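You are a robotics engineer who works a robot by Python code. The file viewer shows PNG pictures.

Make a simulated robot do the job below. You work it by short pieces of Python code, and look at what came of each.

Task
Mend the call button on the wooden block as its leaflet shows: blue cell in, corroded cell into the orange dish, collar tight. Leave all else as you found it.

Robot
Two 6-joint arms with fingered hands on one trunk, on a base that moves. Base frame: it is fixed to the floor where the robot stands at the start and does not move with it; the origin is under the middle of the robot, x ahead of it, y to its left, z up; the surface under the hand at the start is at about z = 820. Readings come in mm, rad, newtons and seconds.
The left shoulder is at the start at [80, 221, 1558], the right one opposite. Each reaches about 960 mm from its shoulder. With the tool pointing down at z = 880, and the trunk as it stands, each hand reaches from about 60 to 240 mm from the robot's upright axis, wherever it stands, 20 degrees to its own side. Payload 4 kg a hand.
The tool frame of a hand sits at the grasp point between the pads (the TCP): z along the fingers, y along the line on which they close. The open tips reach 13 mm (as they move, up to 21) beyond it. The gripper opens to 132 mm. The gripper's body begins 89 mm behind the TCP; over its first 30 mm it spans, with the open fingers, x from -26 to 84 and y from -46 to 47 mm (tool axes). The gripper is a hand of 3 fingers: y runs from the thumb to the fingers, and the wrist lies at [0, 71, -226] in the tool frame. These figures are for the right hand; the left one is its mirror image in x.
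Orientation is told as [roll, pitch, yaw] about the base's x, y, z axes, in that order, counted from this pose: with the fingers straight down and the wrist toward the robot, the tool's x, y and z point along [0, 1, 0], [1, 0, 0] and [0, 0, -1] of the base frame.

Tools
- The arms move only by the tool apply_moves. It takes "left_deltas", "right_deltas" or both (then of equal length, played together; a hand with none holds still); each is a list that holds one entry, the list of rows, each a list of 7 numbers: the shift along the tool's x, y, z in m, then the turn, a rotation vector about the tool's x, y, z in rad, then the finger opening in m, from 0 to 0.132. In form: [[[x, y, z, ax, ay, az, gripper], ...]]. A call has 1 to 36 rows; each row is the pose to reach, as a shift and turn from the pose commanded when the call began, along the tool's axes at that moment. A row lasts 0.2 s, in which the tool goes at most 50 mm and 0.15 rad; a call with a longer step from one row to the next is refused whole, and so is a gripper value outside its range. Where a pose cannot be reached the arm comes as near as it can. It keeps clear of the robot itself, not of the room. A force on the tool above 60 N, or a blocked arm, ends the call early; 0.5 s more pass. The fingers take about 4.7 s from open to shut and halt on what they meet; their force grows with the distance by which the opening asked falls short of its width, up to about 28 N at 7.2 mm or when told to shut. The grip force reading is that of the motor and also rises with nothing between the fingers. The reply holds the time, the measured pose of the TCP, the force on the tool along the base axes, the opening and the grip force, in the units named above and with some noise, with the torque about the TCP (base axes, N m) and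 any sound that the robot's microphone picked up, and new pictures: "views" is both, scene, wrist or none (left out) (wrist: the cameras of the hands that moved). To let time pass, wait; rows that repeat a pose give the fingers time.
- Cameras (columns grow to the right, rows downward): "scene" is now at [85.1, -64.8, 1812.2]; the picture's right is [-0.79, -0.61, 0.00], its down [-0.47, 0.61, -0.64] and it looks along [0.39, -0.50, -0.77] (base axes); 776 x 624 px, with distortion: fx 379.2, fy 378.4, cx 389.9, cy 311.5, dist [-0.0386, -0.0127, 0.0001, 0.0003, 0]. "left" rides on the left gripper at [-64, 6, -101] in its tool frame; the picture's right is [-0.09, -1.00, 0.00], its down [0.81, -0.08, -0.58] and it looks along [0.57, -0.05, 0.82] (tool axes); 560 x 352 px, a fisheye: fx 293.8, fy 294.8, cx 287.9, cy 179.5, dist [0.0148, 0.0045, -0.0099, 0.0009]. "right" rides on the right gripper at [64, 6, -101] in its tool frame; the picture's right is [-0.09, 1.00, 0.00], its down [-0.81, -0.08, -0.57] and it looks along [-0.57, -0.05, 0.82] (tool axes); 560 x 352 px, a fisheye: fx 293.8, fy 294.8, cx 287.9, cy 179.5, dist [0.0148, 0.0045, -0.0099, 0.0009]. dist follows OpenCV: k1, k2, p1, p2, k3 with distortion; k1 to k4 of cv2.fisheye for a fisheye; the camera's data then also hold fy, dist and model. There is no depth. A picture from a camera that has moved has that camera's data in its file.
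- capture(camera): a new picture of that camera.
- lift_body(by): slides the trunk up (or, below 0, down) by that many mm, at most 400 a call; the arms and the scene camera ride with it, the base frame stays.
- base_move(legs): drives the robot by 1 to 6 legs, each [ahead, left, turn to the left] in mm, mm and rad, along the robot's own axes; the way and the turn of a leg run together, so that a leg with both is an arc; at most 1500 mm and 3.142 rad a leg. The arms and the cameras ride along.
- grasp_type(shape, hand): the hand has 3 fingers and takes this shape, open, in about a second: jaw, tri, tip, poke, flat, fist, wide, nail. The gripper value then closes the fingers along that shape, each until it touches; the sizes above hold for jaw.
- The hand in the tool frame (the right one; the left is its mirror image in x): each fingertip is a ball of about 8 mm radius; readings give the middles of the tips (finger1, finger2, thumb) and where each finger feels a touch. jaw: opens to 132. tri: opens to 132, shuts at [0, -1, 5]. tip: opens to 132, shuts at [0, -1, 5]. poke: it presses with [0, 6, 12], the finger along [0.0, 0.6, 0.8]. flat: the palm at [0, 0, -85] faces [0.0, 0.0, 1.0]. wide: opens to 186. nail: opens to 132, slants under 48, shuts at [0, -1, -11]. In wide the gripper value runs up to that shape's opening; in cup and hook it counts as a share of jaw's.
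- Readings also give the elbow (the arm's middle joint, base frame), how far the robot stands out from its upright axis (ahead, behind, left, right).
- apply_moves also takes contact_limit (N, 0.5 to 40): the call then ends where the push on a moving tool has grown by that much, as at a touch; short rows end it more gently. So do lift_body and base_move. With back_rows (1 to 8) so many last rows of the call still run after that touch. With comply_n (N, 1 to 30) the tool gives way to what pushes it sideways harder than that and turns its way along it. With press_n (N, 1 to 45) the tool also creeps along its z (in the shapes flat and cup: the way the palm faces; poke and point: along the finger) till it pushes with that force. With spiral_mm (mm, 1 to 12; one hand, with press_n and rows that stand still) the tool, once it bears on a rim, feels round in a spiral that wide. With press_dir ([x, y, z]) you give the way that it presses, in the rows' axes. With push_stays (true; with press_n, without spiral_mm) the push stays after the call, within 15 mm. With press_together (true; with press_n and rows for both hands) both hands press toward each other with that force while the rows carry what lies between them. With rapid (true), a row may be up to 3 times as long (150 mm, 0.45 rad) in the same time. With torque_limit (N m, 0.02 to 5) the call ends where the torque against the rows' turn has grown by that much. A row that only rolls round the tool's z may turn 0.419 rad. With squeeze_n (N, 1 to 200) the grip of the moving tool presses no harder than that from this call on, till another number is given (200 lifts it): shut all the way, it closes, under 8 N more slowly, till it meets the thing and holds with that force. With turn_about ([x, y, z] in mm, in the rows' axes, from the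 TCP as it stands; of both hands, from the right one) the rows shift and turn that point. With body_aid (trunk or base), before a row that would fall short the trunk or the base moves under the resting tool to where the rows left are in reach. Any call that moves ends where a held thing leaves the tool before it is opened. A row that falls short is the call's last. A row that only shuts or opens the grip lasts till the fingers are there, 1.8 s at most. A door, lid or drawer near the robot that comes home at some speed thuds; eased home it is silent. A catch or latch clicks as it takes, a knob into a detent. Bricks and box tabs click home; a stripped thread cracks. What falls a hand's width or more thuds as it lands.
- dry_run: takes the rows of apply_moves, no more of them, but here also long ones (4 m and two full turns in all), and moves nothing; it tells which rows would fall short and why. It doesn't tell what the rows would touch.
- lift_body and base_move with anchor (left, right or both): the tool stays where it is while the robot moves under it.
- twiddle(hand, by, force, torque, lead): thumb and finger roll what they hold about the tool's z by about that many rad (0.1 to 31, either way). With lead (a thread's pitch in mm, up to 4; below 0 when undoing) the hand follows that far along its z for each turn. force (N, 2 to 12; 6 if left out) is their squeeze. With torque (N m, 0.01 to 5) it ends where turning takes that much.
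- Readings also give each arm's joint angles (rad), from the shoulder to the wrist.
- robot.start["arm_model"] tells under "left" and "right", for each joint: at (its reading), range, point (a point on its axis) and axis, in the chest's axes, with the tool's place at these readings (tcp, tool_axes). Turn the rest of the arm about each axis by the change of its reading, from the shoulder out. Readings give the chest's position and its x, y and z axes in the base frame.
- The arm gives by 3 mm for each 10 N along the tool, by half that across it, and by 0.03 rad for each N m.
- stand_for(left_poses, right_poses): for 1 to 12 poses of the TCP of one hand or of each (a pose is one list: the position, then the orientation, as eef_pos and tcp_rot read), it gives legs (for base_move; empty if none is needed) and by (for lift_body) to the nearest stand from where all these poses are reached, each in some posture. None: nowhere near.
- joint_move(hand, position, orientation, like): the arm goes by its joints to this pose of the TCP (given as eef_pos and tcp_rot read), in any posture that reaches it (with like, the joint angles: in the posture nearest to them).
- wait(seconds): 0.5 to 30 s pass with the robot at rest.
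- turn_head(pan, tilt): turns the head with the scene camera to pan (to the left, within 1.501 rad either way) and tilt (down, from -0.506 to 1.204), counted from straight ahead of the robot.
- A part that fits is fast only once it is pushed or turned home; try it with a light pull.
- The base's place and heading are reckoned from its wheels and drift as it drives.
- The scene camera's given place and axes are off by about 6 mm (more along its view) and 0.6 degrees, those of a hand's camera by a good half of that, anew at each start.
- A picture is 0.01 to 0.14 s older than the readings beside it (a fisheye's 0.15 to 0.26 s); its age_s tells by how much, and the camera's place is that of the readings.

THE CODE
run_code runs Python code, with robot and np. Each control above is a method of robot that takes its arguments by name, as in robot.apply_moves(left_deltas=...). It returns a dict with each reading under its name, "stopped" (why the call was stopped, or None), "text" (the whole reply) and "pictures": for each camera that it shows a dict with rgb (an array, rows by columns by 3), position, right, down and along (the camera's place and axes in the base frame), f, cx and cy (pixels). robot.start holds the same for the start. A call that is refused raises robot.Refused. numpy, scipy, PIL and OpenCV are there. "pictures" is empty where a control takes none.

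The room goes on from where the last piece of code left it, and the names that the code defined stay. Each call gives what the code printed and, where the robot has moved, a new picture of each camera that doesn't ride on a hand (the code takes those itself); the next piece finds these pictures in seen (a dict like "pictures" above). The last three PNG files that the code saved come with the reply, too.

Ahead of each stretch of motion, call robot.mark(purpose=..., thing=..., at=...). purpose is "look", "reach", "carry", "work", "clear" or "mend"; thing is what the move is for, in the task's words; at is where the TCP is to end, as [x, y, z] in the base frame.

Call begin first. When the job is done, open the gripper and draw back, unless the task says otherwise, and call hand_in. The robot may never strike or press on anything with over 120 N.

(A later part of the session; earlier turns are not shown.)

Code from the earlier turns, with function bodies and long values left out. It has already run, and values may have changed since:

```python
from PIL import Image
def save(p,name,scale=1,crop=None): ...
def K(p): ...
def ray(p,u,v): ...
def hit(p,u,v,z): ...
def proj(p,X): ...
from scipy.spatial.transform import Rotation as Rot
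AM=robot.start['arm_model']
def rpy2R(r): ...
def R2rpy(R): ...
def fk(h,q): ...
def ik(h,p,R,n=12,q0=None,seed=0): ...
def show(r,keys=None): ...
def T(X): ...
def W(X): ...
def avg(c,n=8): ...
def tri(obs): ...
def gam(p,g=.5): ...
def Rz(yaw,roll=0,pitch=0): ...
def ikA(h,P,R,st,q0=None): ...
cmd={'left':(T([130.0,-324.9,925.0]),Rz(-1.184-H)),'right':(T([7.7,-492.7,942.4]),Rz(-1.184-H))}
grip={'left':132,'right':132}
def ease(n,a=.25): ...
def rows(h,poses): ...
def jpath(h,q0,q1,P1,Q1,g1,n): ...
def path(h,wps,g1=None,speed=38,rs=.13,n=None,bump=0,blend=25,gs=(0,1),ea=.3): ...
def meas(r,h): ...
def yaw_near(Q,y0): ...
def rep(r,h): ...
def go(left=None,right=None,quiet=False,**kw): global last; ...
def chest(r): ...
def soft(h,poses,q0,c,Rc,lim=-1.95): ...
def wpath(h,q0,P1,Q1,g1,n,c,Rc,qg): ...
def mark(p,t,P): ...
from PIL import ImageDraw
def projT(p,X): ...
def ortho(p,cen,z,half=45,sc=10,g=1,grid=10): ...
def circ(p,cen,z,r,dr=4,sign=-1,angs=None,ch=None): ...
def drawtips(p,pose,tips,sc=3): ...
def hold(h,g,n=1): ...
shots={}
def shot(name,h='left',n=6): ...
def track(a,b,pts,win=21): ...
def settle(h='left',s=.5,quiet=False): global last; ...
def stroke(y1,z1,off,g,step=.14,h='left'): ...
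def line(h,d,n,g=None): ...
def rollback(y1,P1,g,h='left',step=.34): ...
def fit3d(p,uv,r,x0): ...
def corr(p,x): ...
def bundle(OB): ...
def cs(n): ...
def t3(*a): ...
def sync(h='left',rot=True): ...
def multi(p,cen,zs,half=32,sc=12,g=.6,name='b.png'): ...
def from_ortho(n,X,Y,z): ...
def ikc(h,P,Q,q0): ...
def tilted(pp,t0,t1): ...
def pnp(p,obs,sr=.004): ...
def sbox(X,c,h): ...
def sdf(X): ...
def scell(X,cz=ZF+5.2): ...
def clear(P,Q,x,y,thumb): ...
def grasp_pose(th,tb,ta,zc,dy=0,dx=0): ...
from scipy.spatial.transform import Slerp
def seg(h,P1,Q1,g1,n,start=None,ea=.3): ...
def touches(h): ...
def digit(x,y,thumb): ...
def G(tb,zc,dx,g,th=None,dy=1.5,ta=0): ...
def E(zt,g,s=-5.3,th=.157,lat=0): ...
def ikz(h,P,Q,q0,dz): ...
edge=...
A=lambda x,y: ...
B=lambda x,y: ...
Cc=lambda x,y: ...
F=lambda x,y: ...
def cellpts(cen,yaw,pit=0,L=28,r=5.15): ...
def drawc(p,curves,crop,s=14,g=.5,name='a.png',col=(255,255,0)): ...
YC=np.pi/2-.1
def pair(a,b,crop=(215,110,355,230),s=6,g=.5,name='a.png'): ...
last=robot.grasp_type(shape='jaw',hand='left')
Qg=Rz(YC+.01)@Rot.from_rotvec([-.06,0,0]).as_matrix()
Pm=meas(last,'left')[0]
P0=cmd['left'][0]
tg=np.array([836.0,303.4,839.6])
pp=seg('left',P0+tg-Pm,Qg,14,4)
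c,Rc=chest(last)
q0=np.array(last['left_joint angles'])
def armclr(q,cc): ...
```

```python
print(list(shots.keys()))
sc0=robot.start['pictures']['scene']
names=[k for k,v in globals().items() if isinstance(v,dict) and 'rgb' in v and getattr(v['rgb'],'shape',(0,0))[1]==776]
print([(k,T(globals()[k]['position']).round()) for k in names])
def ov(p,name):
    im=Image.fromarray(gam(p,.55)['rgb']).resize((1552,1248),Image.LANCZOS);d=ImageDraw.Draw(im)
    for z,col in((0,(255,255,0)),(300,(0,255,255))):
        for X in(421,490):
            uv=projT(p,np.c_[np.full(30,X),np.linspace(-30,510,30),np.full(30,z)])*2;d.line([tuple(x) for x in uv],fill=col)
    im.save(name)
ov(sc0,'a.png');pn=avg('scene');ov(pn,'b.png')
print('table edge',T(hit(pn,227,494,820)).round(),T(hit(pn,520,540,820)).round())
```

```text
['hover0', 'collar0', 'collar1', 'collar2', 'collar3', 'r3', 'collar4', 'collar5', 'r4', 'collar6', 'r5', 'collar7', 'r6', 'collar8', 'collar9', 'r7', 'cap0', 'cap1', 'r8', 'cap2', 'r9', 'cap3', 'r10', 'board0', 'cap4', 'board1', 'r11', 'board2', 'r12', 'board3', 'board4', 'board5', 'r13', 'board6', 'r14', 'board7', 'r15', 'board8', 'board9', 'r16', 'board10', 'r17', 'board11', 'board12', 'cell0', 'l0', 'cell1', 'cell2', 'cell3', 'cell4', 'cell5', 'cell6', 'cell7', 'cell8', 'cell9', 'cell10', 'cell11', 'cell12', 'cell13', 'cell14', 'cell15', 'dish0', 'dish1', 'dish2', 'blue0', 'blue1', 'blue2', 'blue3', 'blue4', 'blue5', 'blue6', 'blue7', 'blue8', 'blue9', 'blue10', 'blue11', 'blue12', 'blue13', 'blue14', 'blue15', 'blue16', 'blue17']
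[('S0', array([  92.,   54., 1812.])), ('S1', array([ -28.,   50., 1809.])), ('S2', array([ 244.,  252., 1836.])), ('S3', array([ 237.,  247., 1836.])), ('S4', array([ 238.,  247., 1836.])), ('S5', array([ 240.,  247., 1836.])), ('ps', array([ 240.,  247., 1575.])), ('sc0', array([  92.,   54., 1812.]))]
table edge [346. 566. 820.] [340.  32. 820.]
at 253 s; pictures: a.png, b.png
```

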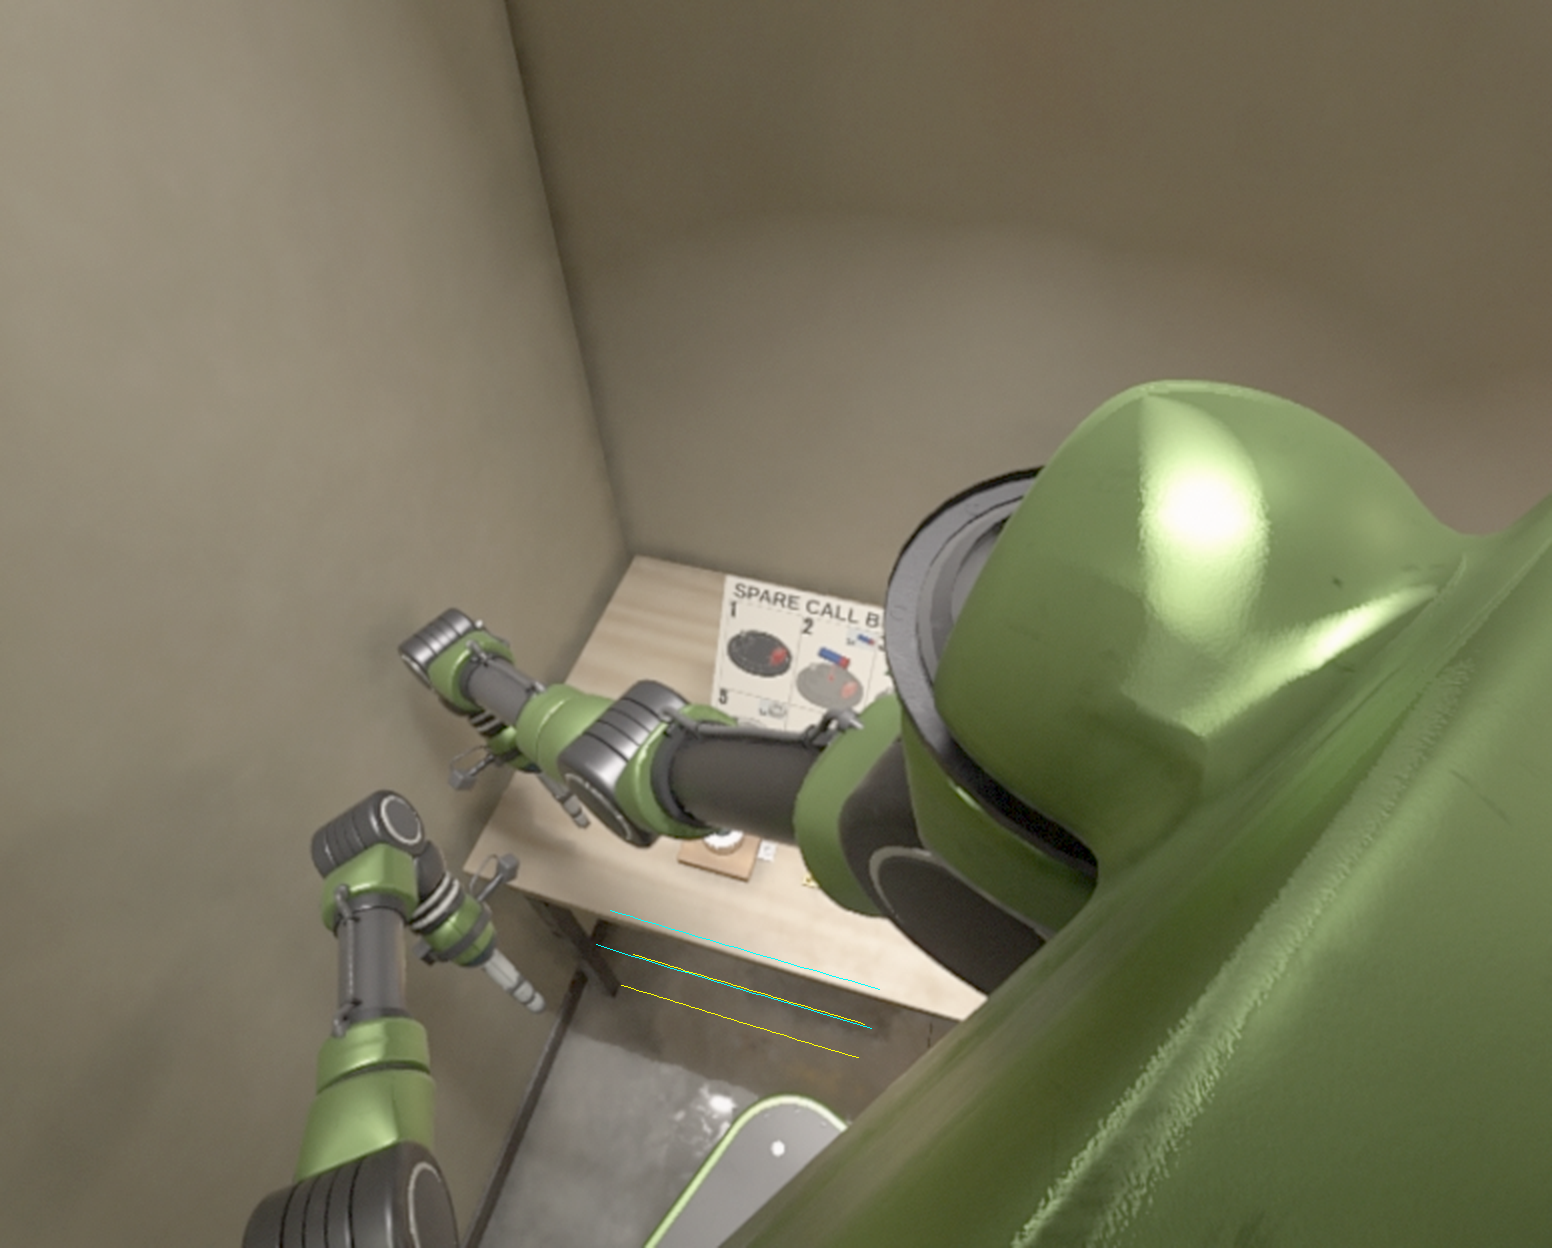

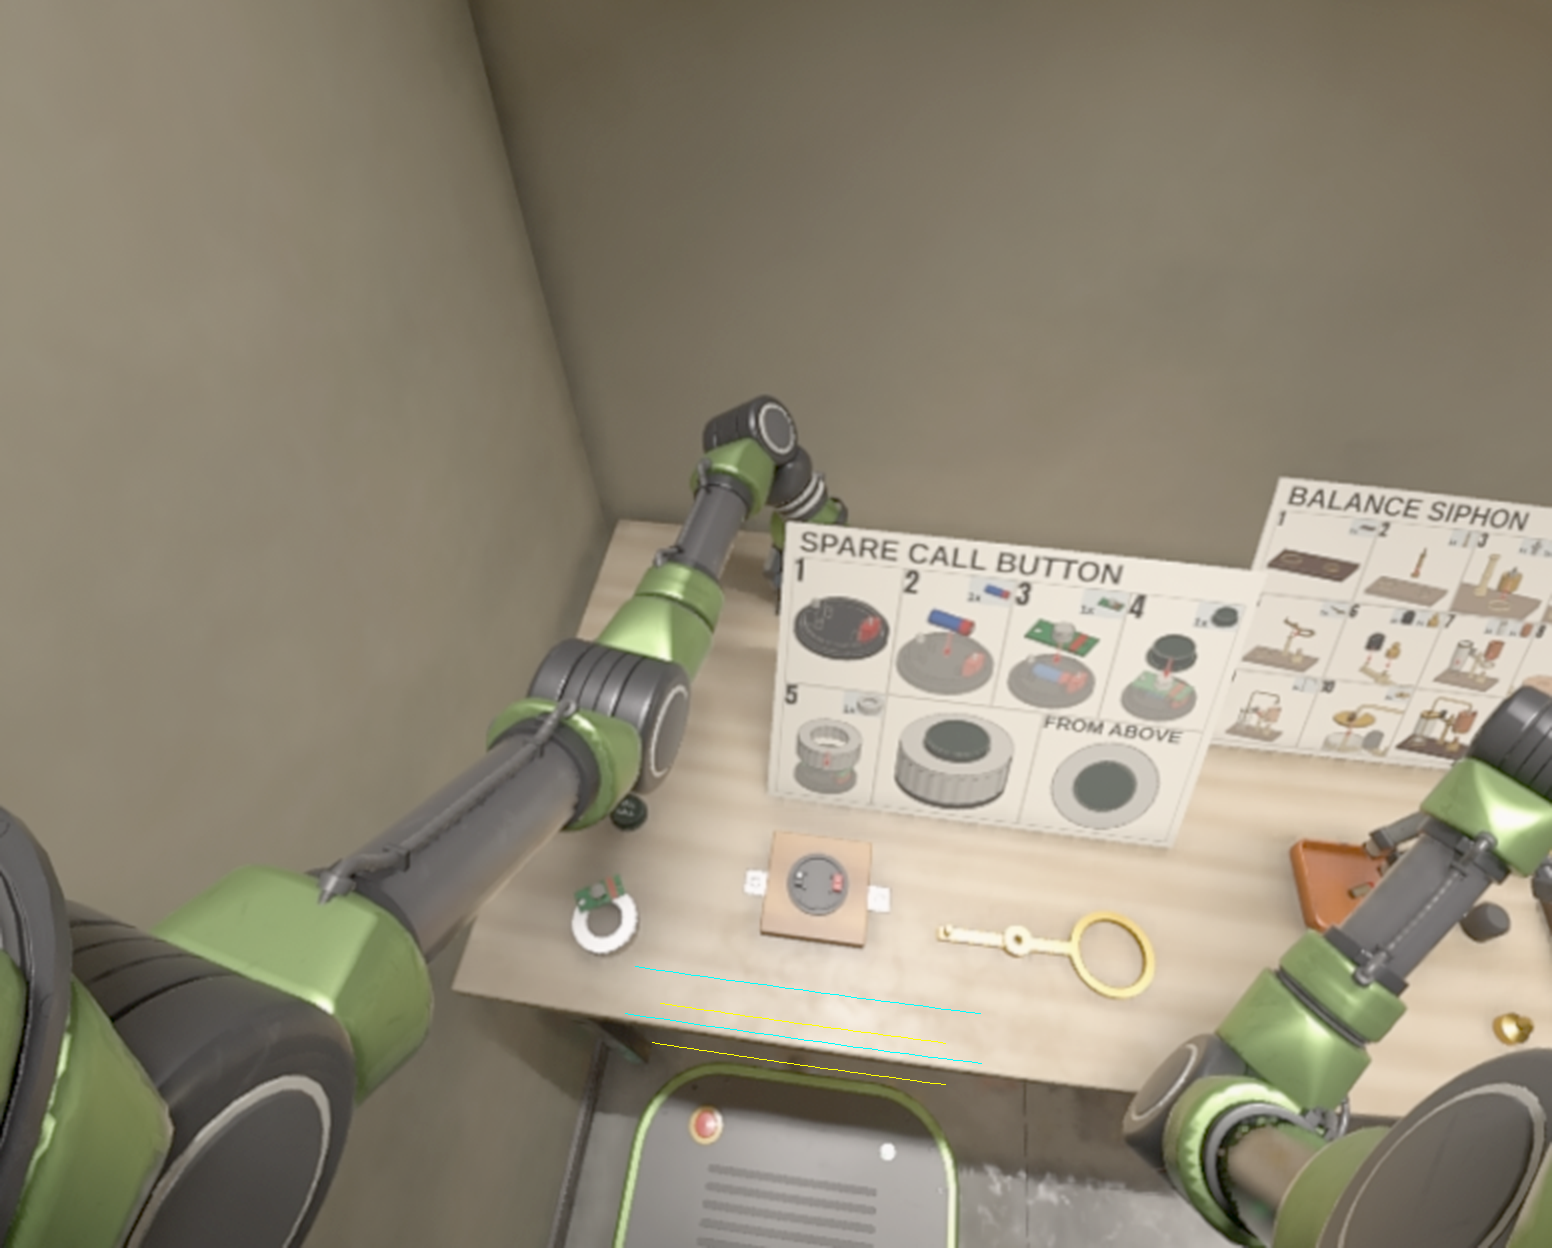

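```python
def ik1(P,Q,cc,q0):
    s=ik('left',Rc.T@(np.array(P)-cc),Rc.T@Q,n=1,q0=q0);return s[0] if s else None
print('pick')
for dx,dz in[(50,0),(60,0),(70,0),(80,0),(80,60),(100,100),(120,150),(160,200),(190,262),(210,262)]:
  for yaw,lean,th in[(0,-.1,0),(.05,-.1,.02),(0,-.2,0)]:
    P=np.array([838,310,829.3]);Q=Rot.from_rotvec([lean,0,0]).as_matrix()@Rz(yaw)@Rot.from_rotvec([-th,0,0]).as_matrix();cc=c+[dx,0,dz]
    o=[ik1(P+[0,0,z],Q,cc,[-.2,1,0,.5,.2,-1.9,0]) for z in(0,15,35)]
    print(dx,dz,yaw,lean,th,[None if s is None else s[[3,5]].round(2) for s in o])
print('block')
for dx in(0,60,100):
    cc=c+[dx,0,262]
    for nm,P in(('blk865',(474.5,247.5,865)),('blk885',(474.5,247.5,885)),('board',(436,456,834)),('board up',(436,456,875)),('collar',(415,444,838)),('collar up',(415,444,900))):
        q=np.array([-.5,-.2,0,1.7,.8,-1.6,1.5]);o=''
        for yaw in np.arange(2.4,-3.7,-.2):
            s=ik1(P,Rz(yaw),cc,q)
            if s is not None:q=s
            o+='.' if s is None else '#'
        print(dx,nm.ljust(10),o)
```

```text
pick
50 0 0 -0.1 0 [None, None, None]
50 0 0.05 -0.1 0.02 [None, None, None]
50 0 0 -0.2 0 [None, None, None]
60 0 0 -0.1 0 [None, None, None]
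60 0 0.05 -0.1 0.02 [None, None, None]
60 0 0 -0.2 0 [None, None, None]
70 0 0 -0.1 0 [None, None, None]
70 0 0.05 -0.1 0.02 [None, None, None]
70 0 0 -0.2 0 [None, None, None]
80 0 0 -0.1 0 [None, None, None]
80 0 0.05 -0.1 0.02 [None, None, None]
80 0 0 -0.2 0 [None, None, None]
80 60 0 -0.1 0 [array([ 0.42, -1.98]), None, None]
80 60 0.05 -0.1 0.02 [array([ 0.52, -2.01]), None, None]
80 60 0 -0.2 0 [array([ 0.46, -2.  ]), None, None]
100 100 0 -0.1 0 [array([ 0.34, -1.88]), array([ 0.53, -1.99]), None]
100 100 0.05 -0.1 0.02 [array([ 0.48, -1.92]), array([ 0.61, -2.01]), None]
100 100 0 -0.2 0 [array([ 0.4, -1.9]), array([ 0.56, -2.  ]), None]
120 150 0 -0.1 0 [None, array([ 0.21, -1.76]), array([ 0.55, -1.95])]
120 150 0.05 -0.1 0.02 [None, array([ 0.42, -1.84]), array([ 0.62, -1.96])]
120 150 0 -0.2 0 [None, array([ 0.3, -1.8]), array([ 0.57, -1.96])]
160 200 0 -0.1 0 [None, array([ 0.29, -1.71]), array([ 0.59, -1.89])]
160 200 0.05 -0.1 0.02 [None, array([ 0.45, -1.77]), array([ 0.66, -1.89])]
160 200 0 -0.2 0 [None, array([ 0.36, -1.74]), array([ 0.61, -1.89])]
190 262 0 -0.1 0 [None, None, None]
190 262 0.05 -0.1 0.02 [None, None, array([ 0.21, -1.57])]
190 262 0 -0.2 0 [None, None, None]
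210 262 0 -0.1 0 [None, None, array([ 0.53, -1.74])]
210 262 0.05 -0.1 0.02 [None, array([ 0.21, -1.53]), array([ 0.6 , -1.75])]
210 262 0 -0.2 0 [None, None, array([ 0.55, -1.74])]
block
0 blk865     ###############################
0 blk885     #############.....#############
0 board      ############################...
0 board up   ##########.....#############...
0 collar     ############################...
0 collar up  #########.......############...
60 blk865     .##############..##############
60 blk885     .#############.....############
60 board      ############################...
60 board up   ###########...##############...
60 collar     #############################..
60 collar up  ##########......#############..
100 blk865     ..##############..#############
100 blk885     ..############......###########
100 board      ############################...
100 board up   ############################...
100 collar     #############################..
100 collar up  ###########.....#############..
at 253 s; pictures: none, as the robot has not moved
```

```python
print('far edge',T(hit(pn,617/2,521/2,820)).round(),T(hit(pn,770/2,532/2,820)).round())
Qp=Rot.from_rotvec([-.08,0,0]).as_matrix()@Rz(0.02)
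for dx,dz in[(100,90),(110,100),(115,110),(120,120),(130,130),(130,140)]:
    cc=c+[dx,1,dz];o=[ik1([838,311,829+z],Qp,cc,[-.2,1,0,.5,.2,-1.9,0]) for z in(-3,0,8,14)]
    print(dx,dz,[None if s is None else s[[3,5]].round(2) for s in o],armclr(o[1],cc) if o[1] is not None else None)
for P,yaw in(((836,308,860),1.47),((830,312,862),1.47),((836,308,860),1.3)):
  for dx,dz in[(0,0),(0,110),(0,120),(115,0),(115,110)]:
    cc=c+[dx,1,dz];s=ik1(P,Rz(yaw),cc,q0);print(P,yaw,dx,dz,None if s is None else (s.round(2),armclr(s,cc)[0]))
```

```text
far edge [955. 569. 820.] [960. 354. 820.]
100 90 [array([ 0.43, -1.93]), array([ 0.47, -1.96]), array([ 0.54, -2.  ]), None] (array([ 89.,  67., 161.]), array([ 909.,  331., 1054.]), array([ 598.,  397., 1186.]))
110 100 [array([ 0.5 , -1.95]), array([ 0.53, -1.97]), array([ 0.58, -2.01]), None] (array([ 89.,  67., 161.]), array([ 909.,  331., 1054.]), array([ 596.,  398., 1181.]))
115 110 [array([ 0.48, -1.92]), array([ 0.51, -1.94]), array([ 0.58, -1.99]), None] (array([ 90.,  69., 161.]), array([ 909.,  331., 1054.]), array([ 600.,  398., 1189.]))
120 120 [array([ 0.45, -1.89]), array([ 0.49, -1.92]), array([ 0.56, -1.96]), array([ 0.61, -2.  ])] (array([ 93.,  71., 161.]), array([ 909.,  331., 1054.]), array([ 604.,  398., 1198.]))
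130 130 [array([ 0.5, -1.9]), array([ 0.54, -1.92]), array([ 0.6 , -1.97]), array([ 0.65, -1.99])] (array([ 93.,  71., 161.]), array([ 909.,  331., 1054.]), array([ 603.,  399., 1196.]))
130 140 [array([ 0.36, -1.82]), array([ 0.42, -1.85]), array([ 0.52, -1.91]), array([ 0.57, -1.94])] (array([ 99.,  77., 161.]), array([ 909.,  331., 1054.]), array([ 614.,  397., 1219.]))
(836, 308, 860) 1.47 0 0 (array([-0.14,  0.82,  0.  ,  0.83,  0.7 , -1.62,  1.64]), array([136.,  88., 126.]))
(836, 308, 860) 1.47 0 110 None
(836, 308, 860) 1.47 0 120 None
(836, 308, 860) 1.47 115 0 (array([-0.16,  0.45,  0.  ,  1.48,  0.72, -1.81,  1.84]), array([116.,  94., 126.]))
(836, 308, 860) 1.47 115 110 (array([-0.16,  0.42,  0.  ,  1.21,  0.7 , -1.58,  1.64]), array([143.,  91., 126.]))
(830, 312, 862) 1.47 0 0 (array([-0.13,  0.79,  0.  ,  0.89,  0.7 , -1.64,  1.66]), array([139.,  90., 121.]))
(830, 312, 862) 1.47 0 110 None
(830, 312, 862) 1.47 0 120 None
(830, 312, 862) 1.47 115 0 (array([-0.16,  0.43,  0.  ,  1.51,  0.73, -1.82,  1.85]), array([120.,  96., 121.]))
(830, 312, 862) 1.47 115 110 (array([-0.16,  0.4 ,  0.  ,  1.24,  0.7 , -1.59,  1.65]), array([148.,  93., 121.]))
(836, 308, 860) 1.3 0 0 (array([-0.14,  0.88,  0.  ,  0.72,  0.7 , -1.69,  1.48]), array([132.,  87., 130.]))
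(836, 308, 860) 1.3 0 110 None
(836, 308, 860) 1.3 0 120 None
(836, 308, 860) 1.3 115 0 (array([-0.16,  0.48,  0.  ,  1.43,  0.74, -1.9 ,  1.71]), array([112.,  94., 130.]))
(836, 308, 860) 1.3 115 110 (array([-0.16,  0.45,  0.  ,  1.14,  0.7 , -1.67,  1.5 ]), array([137.,  90., 130.]))
at 253 s; pictures: none, as the robot has not moved
```

```python
print(projT(pn,[[205,238,820],[205,238,700],[205,100,820],[205,380,820],[195,238,820]]).round())
print('leaflet2 bottom',T(hit(pn,1210/2,745/2,820)).round(),T(hit(pn,1450/2,768/2,820)).round())
qr=np.array(last['right_joint angles']);Pr,Qr=meas(last,'right')
for dx,dz in[(65,0),(130,0),(130,133),(0,262)]:
    s=ik('right',Rc.T@(Pr-c-[dx,0,dz]),Rc.T@Qr,n=1,q0=qr);print(dx,dz,(s[0].round(2),(c+[dx,0,dz]+Rc@fk('right',s[0])[2][3]).round()) if s else None)
print(ik1([836,308,860],Rz(1.47),c+[130,1,0],q0))
```

```text
[[393. 617.]
 [392. 613.]
 [480. 629.]
 [305. 602.]
 [392. 624.]]
leaflet2 bottom [ 697. -182.  820.] [ 699. -458.  820.]
65 0 (array([ 0.8 ,  0.08,  0.  ,  2.16, -0.27, -1.64, -2.8 ]), array([320., -30., 952.]))
130 0 (array([ 0.95, -0.03,  0.  ,  2.28, -0.19, -1.63, -2.92]), array([355.,  -5., 948.]))
130 133 (array([ 0.95, -0.16,  0.  ,  2.  , -0.2 , -1.22, -2.84]), array([ 325.,   35., 1080.]))
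0 262 (array([ 0.69,  0.1 ,  0.  ,  1.34, -0.42, -0.92, -2.42]), array([ 266.,  -29., 1216.]))
[-0.167  0.406  0.     1.543  0.725 -1.823  1.862]
at 253 s; pictures: none, as the robot has not moved
```

```python
mark('mend','blue cell',(838,310,829))
P0,Q0=cmd['left']
r=go(left=[(P0,Q0,24)]+seg('left',[836,308,860],Rz(1.45),40,5,start=(P0,Q0,24)),squeeze_n=200)
if r['stopped']: r=go(left=seg('left',[836,308,860],Rz(1.45),40,5))
base0=last['robot x, y, heading']
last=robot.base_move(legs=[[120,0,0]],anchor='left');rep(last,'left');print(last['robot x, y, heading'],chest(last)[0])
```

```text
left t 255.3 P [835.5 307.7 856.5] rpy [ 0.003 -0.005  1.454] F [-0.6  0.1 -0.1] M [-0.01  0.01  0.04] gap 39.6 gf 0.1 stop None
    left joints allow a turn about the tool's z of : [0.524, -1.222]
left t 258.4 P [827.5 307.2 857.8] rpy [ 0.003 -0.005  1.456] F [-0.2 -0.  -0.2] M [ 0.01  0.02 -0.03] gap 39.7 gf 0.1 stop None
[310.4, -134.4, -1.174] [ 247.584  237.772 1324.4  ]
at 258 s; pictures: scene
```

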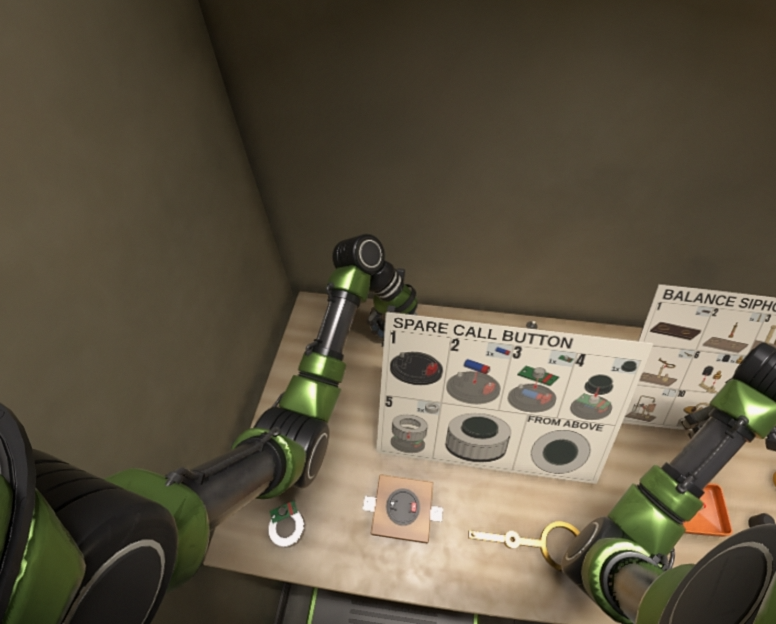

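```python
last=robot.lift_body(by=115,anchor='left');rep(last,'left')
cmd['left']=meas(last,'left');cmd['right']=meas(last,'right')
c,Rc=chest(last);print(c,last['robot x, y, heading'],last['left_joint angles'])
shot('blue18');p=cs('blue18');multi(p,(833,304),[829.2,834.3],half=30,sc=12,g=.5)
print('fk',(c+Rc@fk('left',last['left_joint angles'])[0]).round(1))
```

```text
left t 260.6 P [828.5 308.  857.2] rpy [ 0.004 -0.005  1.456] F [ 0.6 -0.8  0.2] M [0.   0.01 0.03] gap 39.7 gf 0.0 stop None
[ 246.967  237.051 1439.7  ] [310.4, -134.3, -1.174] [-0.169, 0.387, 0.0, 1.232, 0.695, -1.58, 1.635]
fk [825.7 308.1 860.2]
at 261 s; pictures: scene, b.png
```

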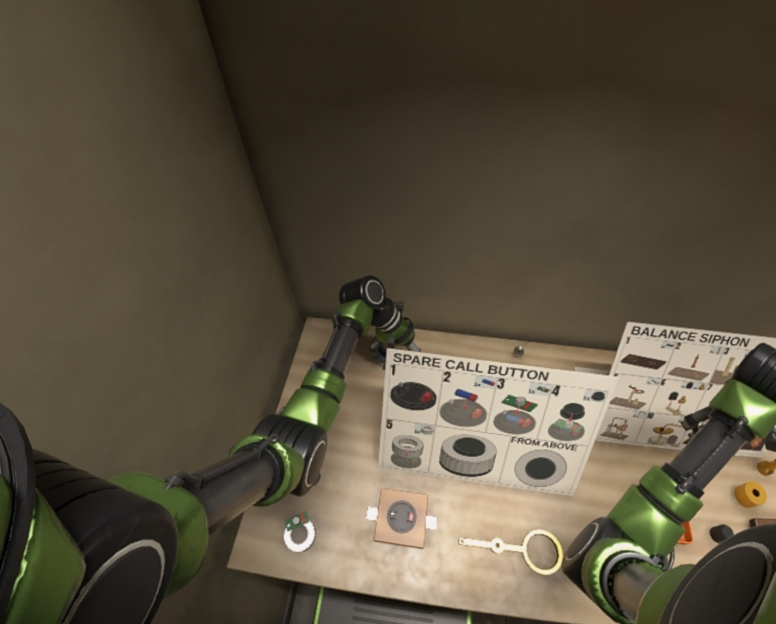

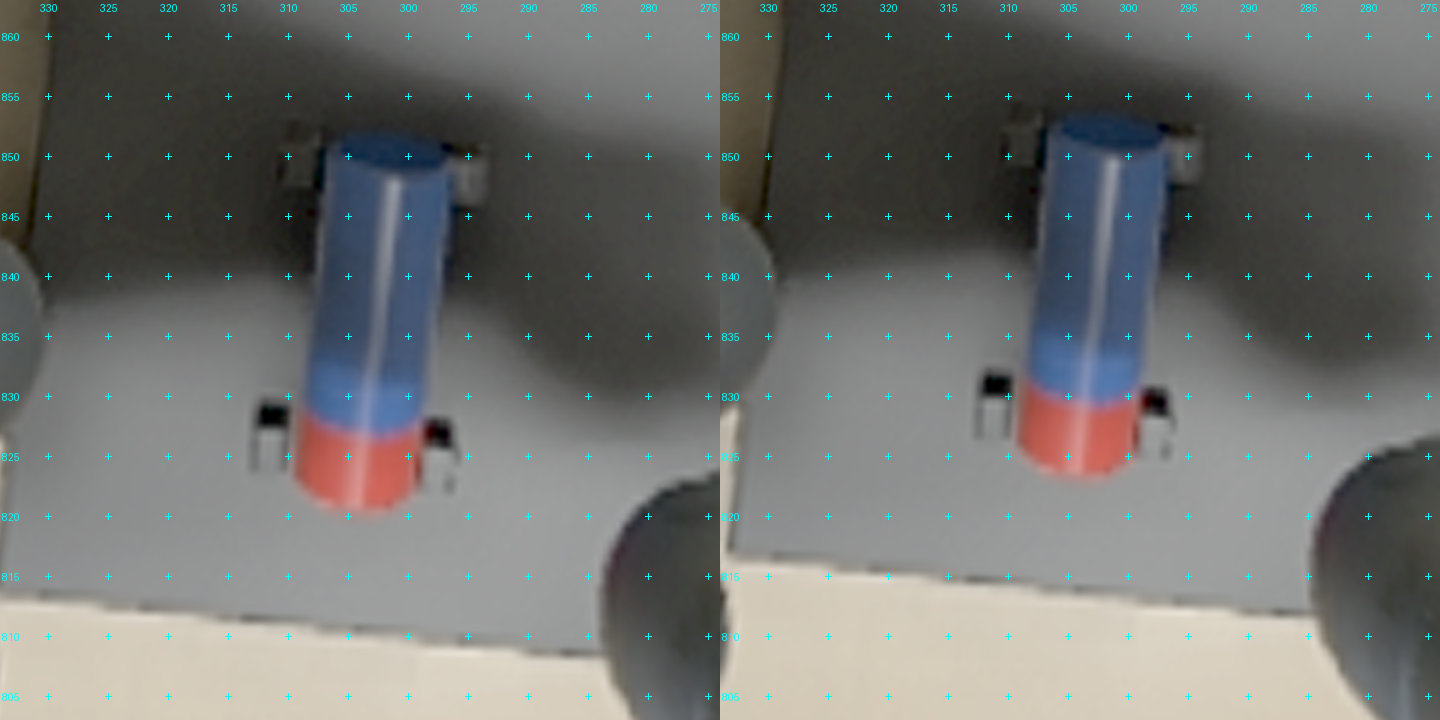

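```python
ims=[]
for n in['cell12','cell13','cell14','cell15','dish0','dish1']:
    s=shots[n];print(n,s['hand'],s['pose'][0].round(1),R2rpy(s['pose'][1]).round(3),s['tips'])
    ims.append(Image.fromarray(gam(s,.6)['rgb']).crop((190,100,390,240)).resize((800,560),Image.LANCZOS))
o=Image.new('RGB',(1600,1680));[o.paste(im,(800*(i%2),560*(i//2))) for i,im in enumerate(ims)];o.save('a.png')
```

```text
cell12 right [470.6 251.1 847.1] [ 0.012 -0.052 -3.099] [[11.7, 19.1, -11.0], [-11.9, 18.4, -12.1], [-0.2, -18.5, -12.7]]
cell13 right [470.7 251.1 846.9] [ 0.012 -0.052 -3.099] [[11.7, 19.1, -11.0], [-11.2, 17.5, -12.2], [0.2, -17.7, -13.1]]
cell14 right [469.5 249.2 853.5] [ 0.012 -0.052 -3.099] [[11.7, 18.4, -9.9], [-12.4, 11.5, -13.3], [-0.2, -16.0, -13.4]]
cell15 right [469.8 249.3 862.7] [ 0.012 -0.052 -3.099] [[11.7, 18.4, -9.9], [-11.6, 10.8, -13.9], [-0.5, -15.3, -11.9]]
dish0 right [ 533.6 -280.1  872.2] [ 0.015 -0.058  1.905] [[11.7, 18.4, -9.9], [-11.6, 10.8, -13.9], [-0.5, -15.3, -11.9]]
dish1 right [ 543.1 -294.1  828.5] [ 0.015 -0.058  1.905] [[11.7, 18.4, -9.9], [-11.6, 10.8, -13.9], [-0.7, -15.8, -12.4]]
at 261 s; pictures: a.png
```

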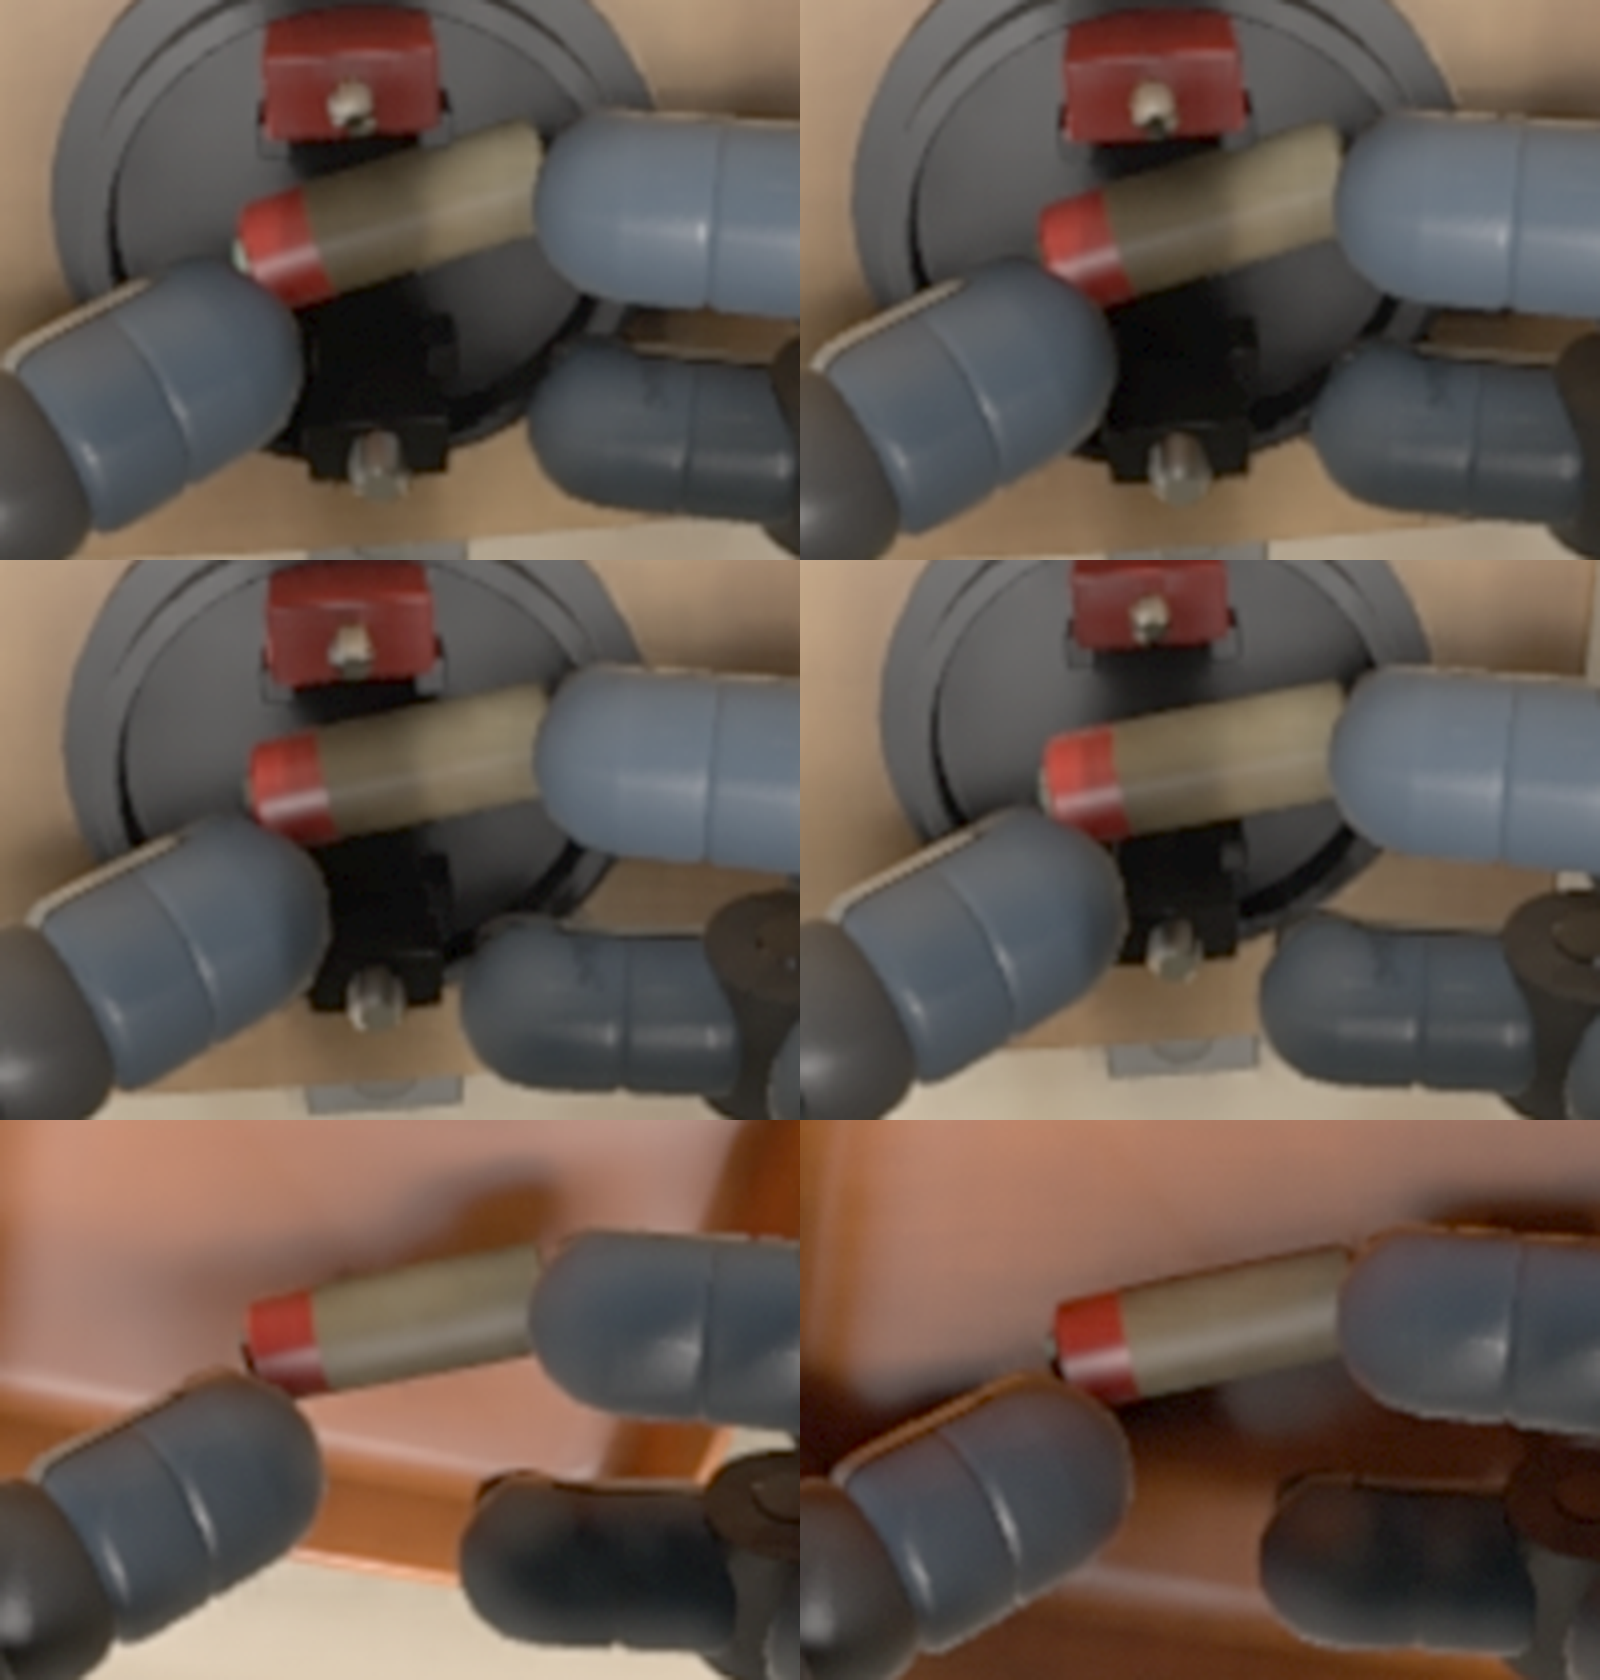

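```python
last=robot.grasp_type(shape='nail',hand='left');grip['left']=132;rep(last,'left')
BC=np.array([836.8,302.8,829.2]);cin=np.array([-6.3,-1.3,-1.5])
Qp=Rot.from_rotvec([-.08,0,0]).as_matrix()@Rz(0.04);Pp=BC-Qp@cin;print(Pp)
P0,Q0=cmd['left'];n=17;es=ease(n,.3);sl=Slerp([0,1],Rot.from_matrix([Q0,Qp]))
pp=[(P0+(Pp+[0,0,6]-P0)*s,sl(min(s,1)).as_matrix(),30) for s in es]
q=np.array(last['left_joint angles'])
for P,Q,g in pp:
    s=ik1(P,Q,c,q)
    if s is not None:q=s
    print(P.round(),None if s is None else (s.round(2),*armclr(s,c)[:2]))
print(robot.dry_run(left_deltas=rows('left',pp+[(Pp-[0,0,2],Qp,30),(Pp+[3,0,0],Qp,30)]))['text'])
```

```text
left t 261.5 P [828.5 307.9 857.7] rpy [ 0.003 -0.005  1.456] F [0.1 0.1 0.6] M [-0.02  0.01 -0.02] gap 131.6 gf 0.2 stop None
[837.847 309.007 827.198]
[829. 308. 857.] (array([-0.17,  0.4 ,  0.  ,  1.2 ,  0.69, -1.58,  1.61]), array([146.,  89., 122.]), array([ 839.,  377., 1083.]))
[829. 308. 856.] (array([-0.17,  0.41,  0.  ,  1.18,  0.7 , -1.6 ,  1.58]), array([145.,  89., 123.]), array([ 841.,  377., 1082.]))
[829. 308. 855.] (array([-0.17,  0.43,  0.  ,  1.16,  0.7 , -1.63,  1.52]), array([143.,  90., 125.]), array([ 845.,  377., 1081.]))
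[830. 308. 854.] (array([-0.17,  0.45,  0.  ,  1.12,  0.7 , -1.67,  1.44]), array([139.,  90., 128.]), array([ 851.,  376., 1079.]))
[831. 308. 852.] (array([-0.17,  0.47,  0.  ,  1.07,  0.69, -1.72,  1.34]), array([135.,  90., 131.]), array([ 858.,  375., 1077.]))
[831. 308. 850.] (array([-0.17,  0.5 ,  0.  ,  1.02,  0.67, -1.77,  1.23]), array([131.,  89., 134.]), array([ 865.,  373., 1075.]))
[832. 308. 848.] (array([-0.17,  0.53,  0.  ,  0.97,  0.64, -1.81,  1.12]), array([127.,  88., 138.]), array([ 872.,  370., 1073.]))
[833. 308. 846.] (array([-0.18,  0.55,  0.  ,  0.92,  0.61, -1.85,  1.02]), array([122.,  86., 141.]), array([ 879.,  367., 1070.]))
[834. 309. 844.] (array([-0.18,  0.58,  0.  ,  0.86,  0.57, -1.88,  0.9 ]), array([118.,  84., 144.]), array([ 885.,  363., 1068.]))
[834. 309. 842.] (array([-0.19,  0.61,  0.  ,  0.81,  0.53, -1.91,  0.79]), array([113.,  82., 147.]), array([ 890.,  358., 1067.]))
[835. 309. 840.] (array([-0.19,  0.64,  0.  ,  0.75,  0.48, -1.93,  0.68]), array([108.,  79., 150.]), array([ 895.,  353., 1065.]))
[836. 309. 839.] (array([-0.2 ,  0.68,  0.  ,  0.68,  0.42, -1.94,  0.56]), array([103.,  77., 152.]), array([ 900.,  347., 1063.]))
[836. 309. 837.] (array([-0.21,  0.71,  0.  ,  0.62,  0.36, -1.95,  0.45]), array([ 99.,  75., 155.]), array([ 903.,  342., 1061.]))
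[837. 309. 835.] (array([-0.22,  0.73,  0.  ,  0.57,  0.31, -1.94,  0.36]), array([ 96.,  73., 157.]), array([ 906.,  337., 1060.]))
[837. 309. 834.] (array([-0.22,  0.75,  0.  ,  0.53,  0.27, -1.94,  0.29]), array([ 94.,  72., 158.]), array([ 907.,  333., 1059.]))
[838. 309. 834.] (array([-0.23,  0.76,  0.  ,  0.51,  0.25, -1.93,  0.25]), array([ 94.,  71., 159.]), array([ 908.,  331., 1058.]))
[838. 309. 833.] (array([-0.23,  0.77,  0.  ,  0.49,  0.24, -1.93,  0.23]), array([ 93.,  71., 159.]), array([ 908.,  330., 1058.]))
every row is in reach
left fingertips at the last pose, as now bent (base frame): [[622.0, -734.0, 822.0], [643.0, -724.0, 820.0], [573.0, -597.0, 822.0]]
at 262 s; pictures: scene
```

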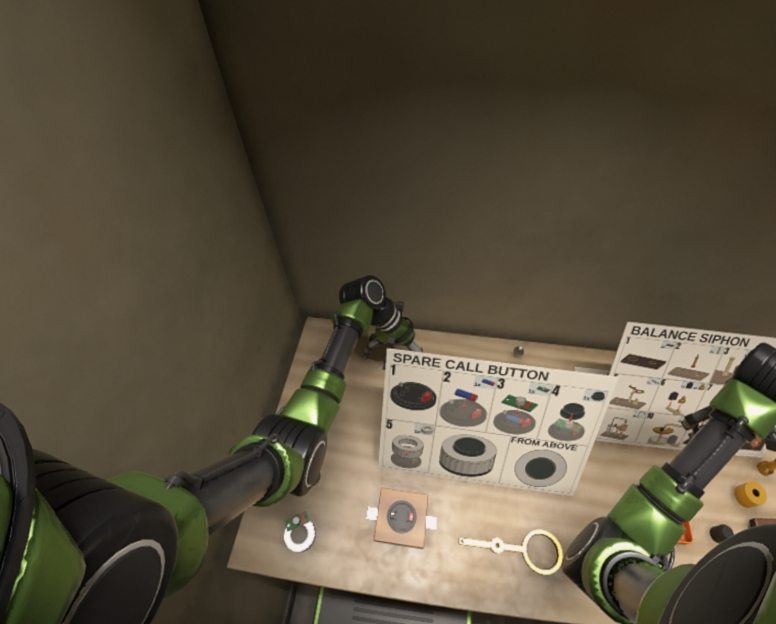

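```python
v=np.r_[np.linspace(.3,1,4),np.ones(12),np.linspace(1.5,6,4),np.full(7,6.),np.linspace(5,.8,5)];es=np.cumsum(v)/v.sum()
pp=[(P0+(Pp+[0,0,7]-P0)*s,sl(min(s,1)).as_matrix(),30) for s in es]
print([round(p[0][2]) for p in pp])
r=go(left=pp,contact_limit=5)
settle('left');shot('blue19');p=cs('blue19')
drawtips(gam(p,.6),p['pose'],p['tips']).save('b.png')
drawc(p,cellpts(BC,-.092),(200,100,380,240),s=8)
```

```text
[857, 857, 857, 857, 856, 856, 856, 855, 855, 855, 855, 854, 854, 854, 854, 853, 853, 852, 851, 849, 848, 846, 844, 843, 841, 840, 838, 837, 836, 835, 834, 834]
left t 268.3 P [839.6 308.4 834.7] rpy [-0.08  -0.003  0.04 ] F [-0.1  0.2  0.6] M [-0.   -0.03 -0.02] gap 29.5 gf 0.1 stop None
    left joints allow a turn about the tool's z of : [3.316, -2.618]
rest left [839.8 308.6 834.6] [-0.079 -0.003  0.04 ] Fm [0.1 0.3 0. ] M [-0.03  0.01 -0.03] gap 29.5 gf 0.1 [[-12.2, 22.5, -10.4], [12.7, 22.8, -10.5], [0.0, -23.5, -11.4]] []
at 269 s; pictures: scene, b.png, a.png
```

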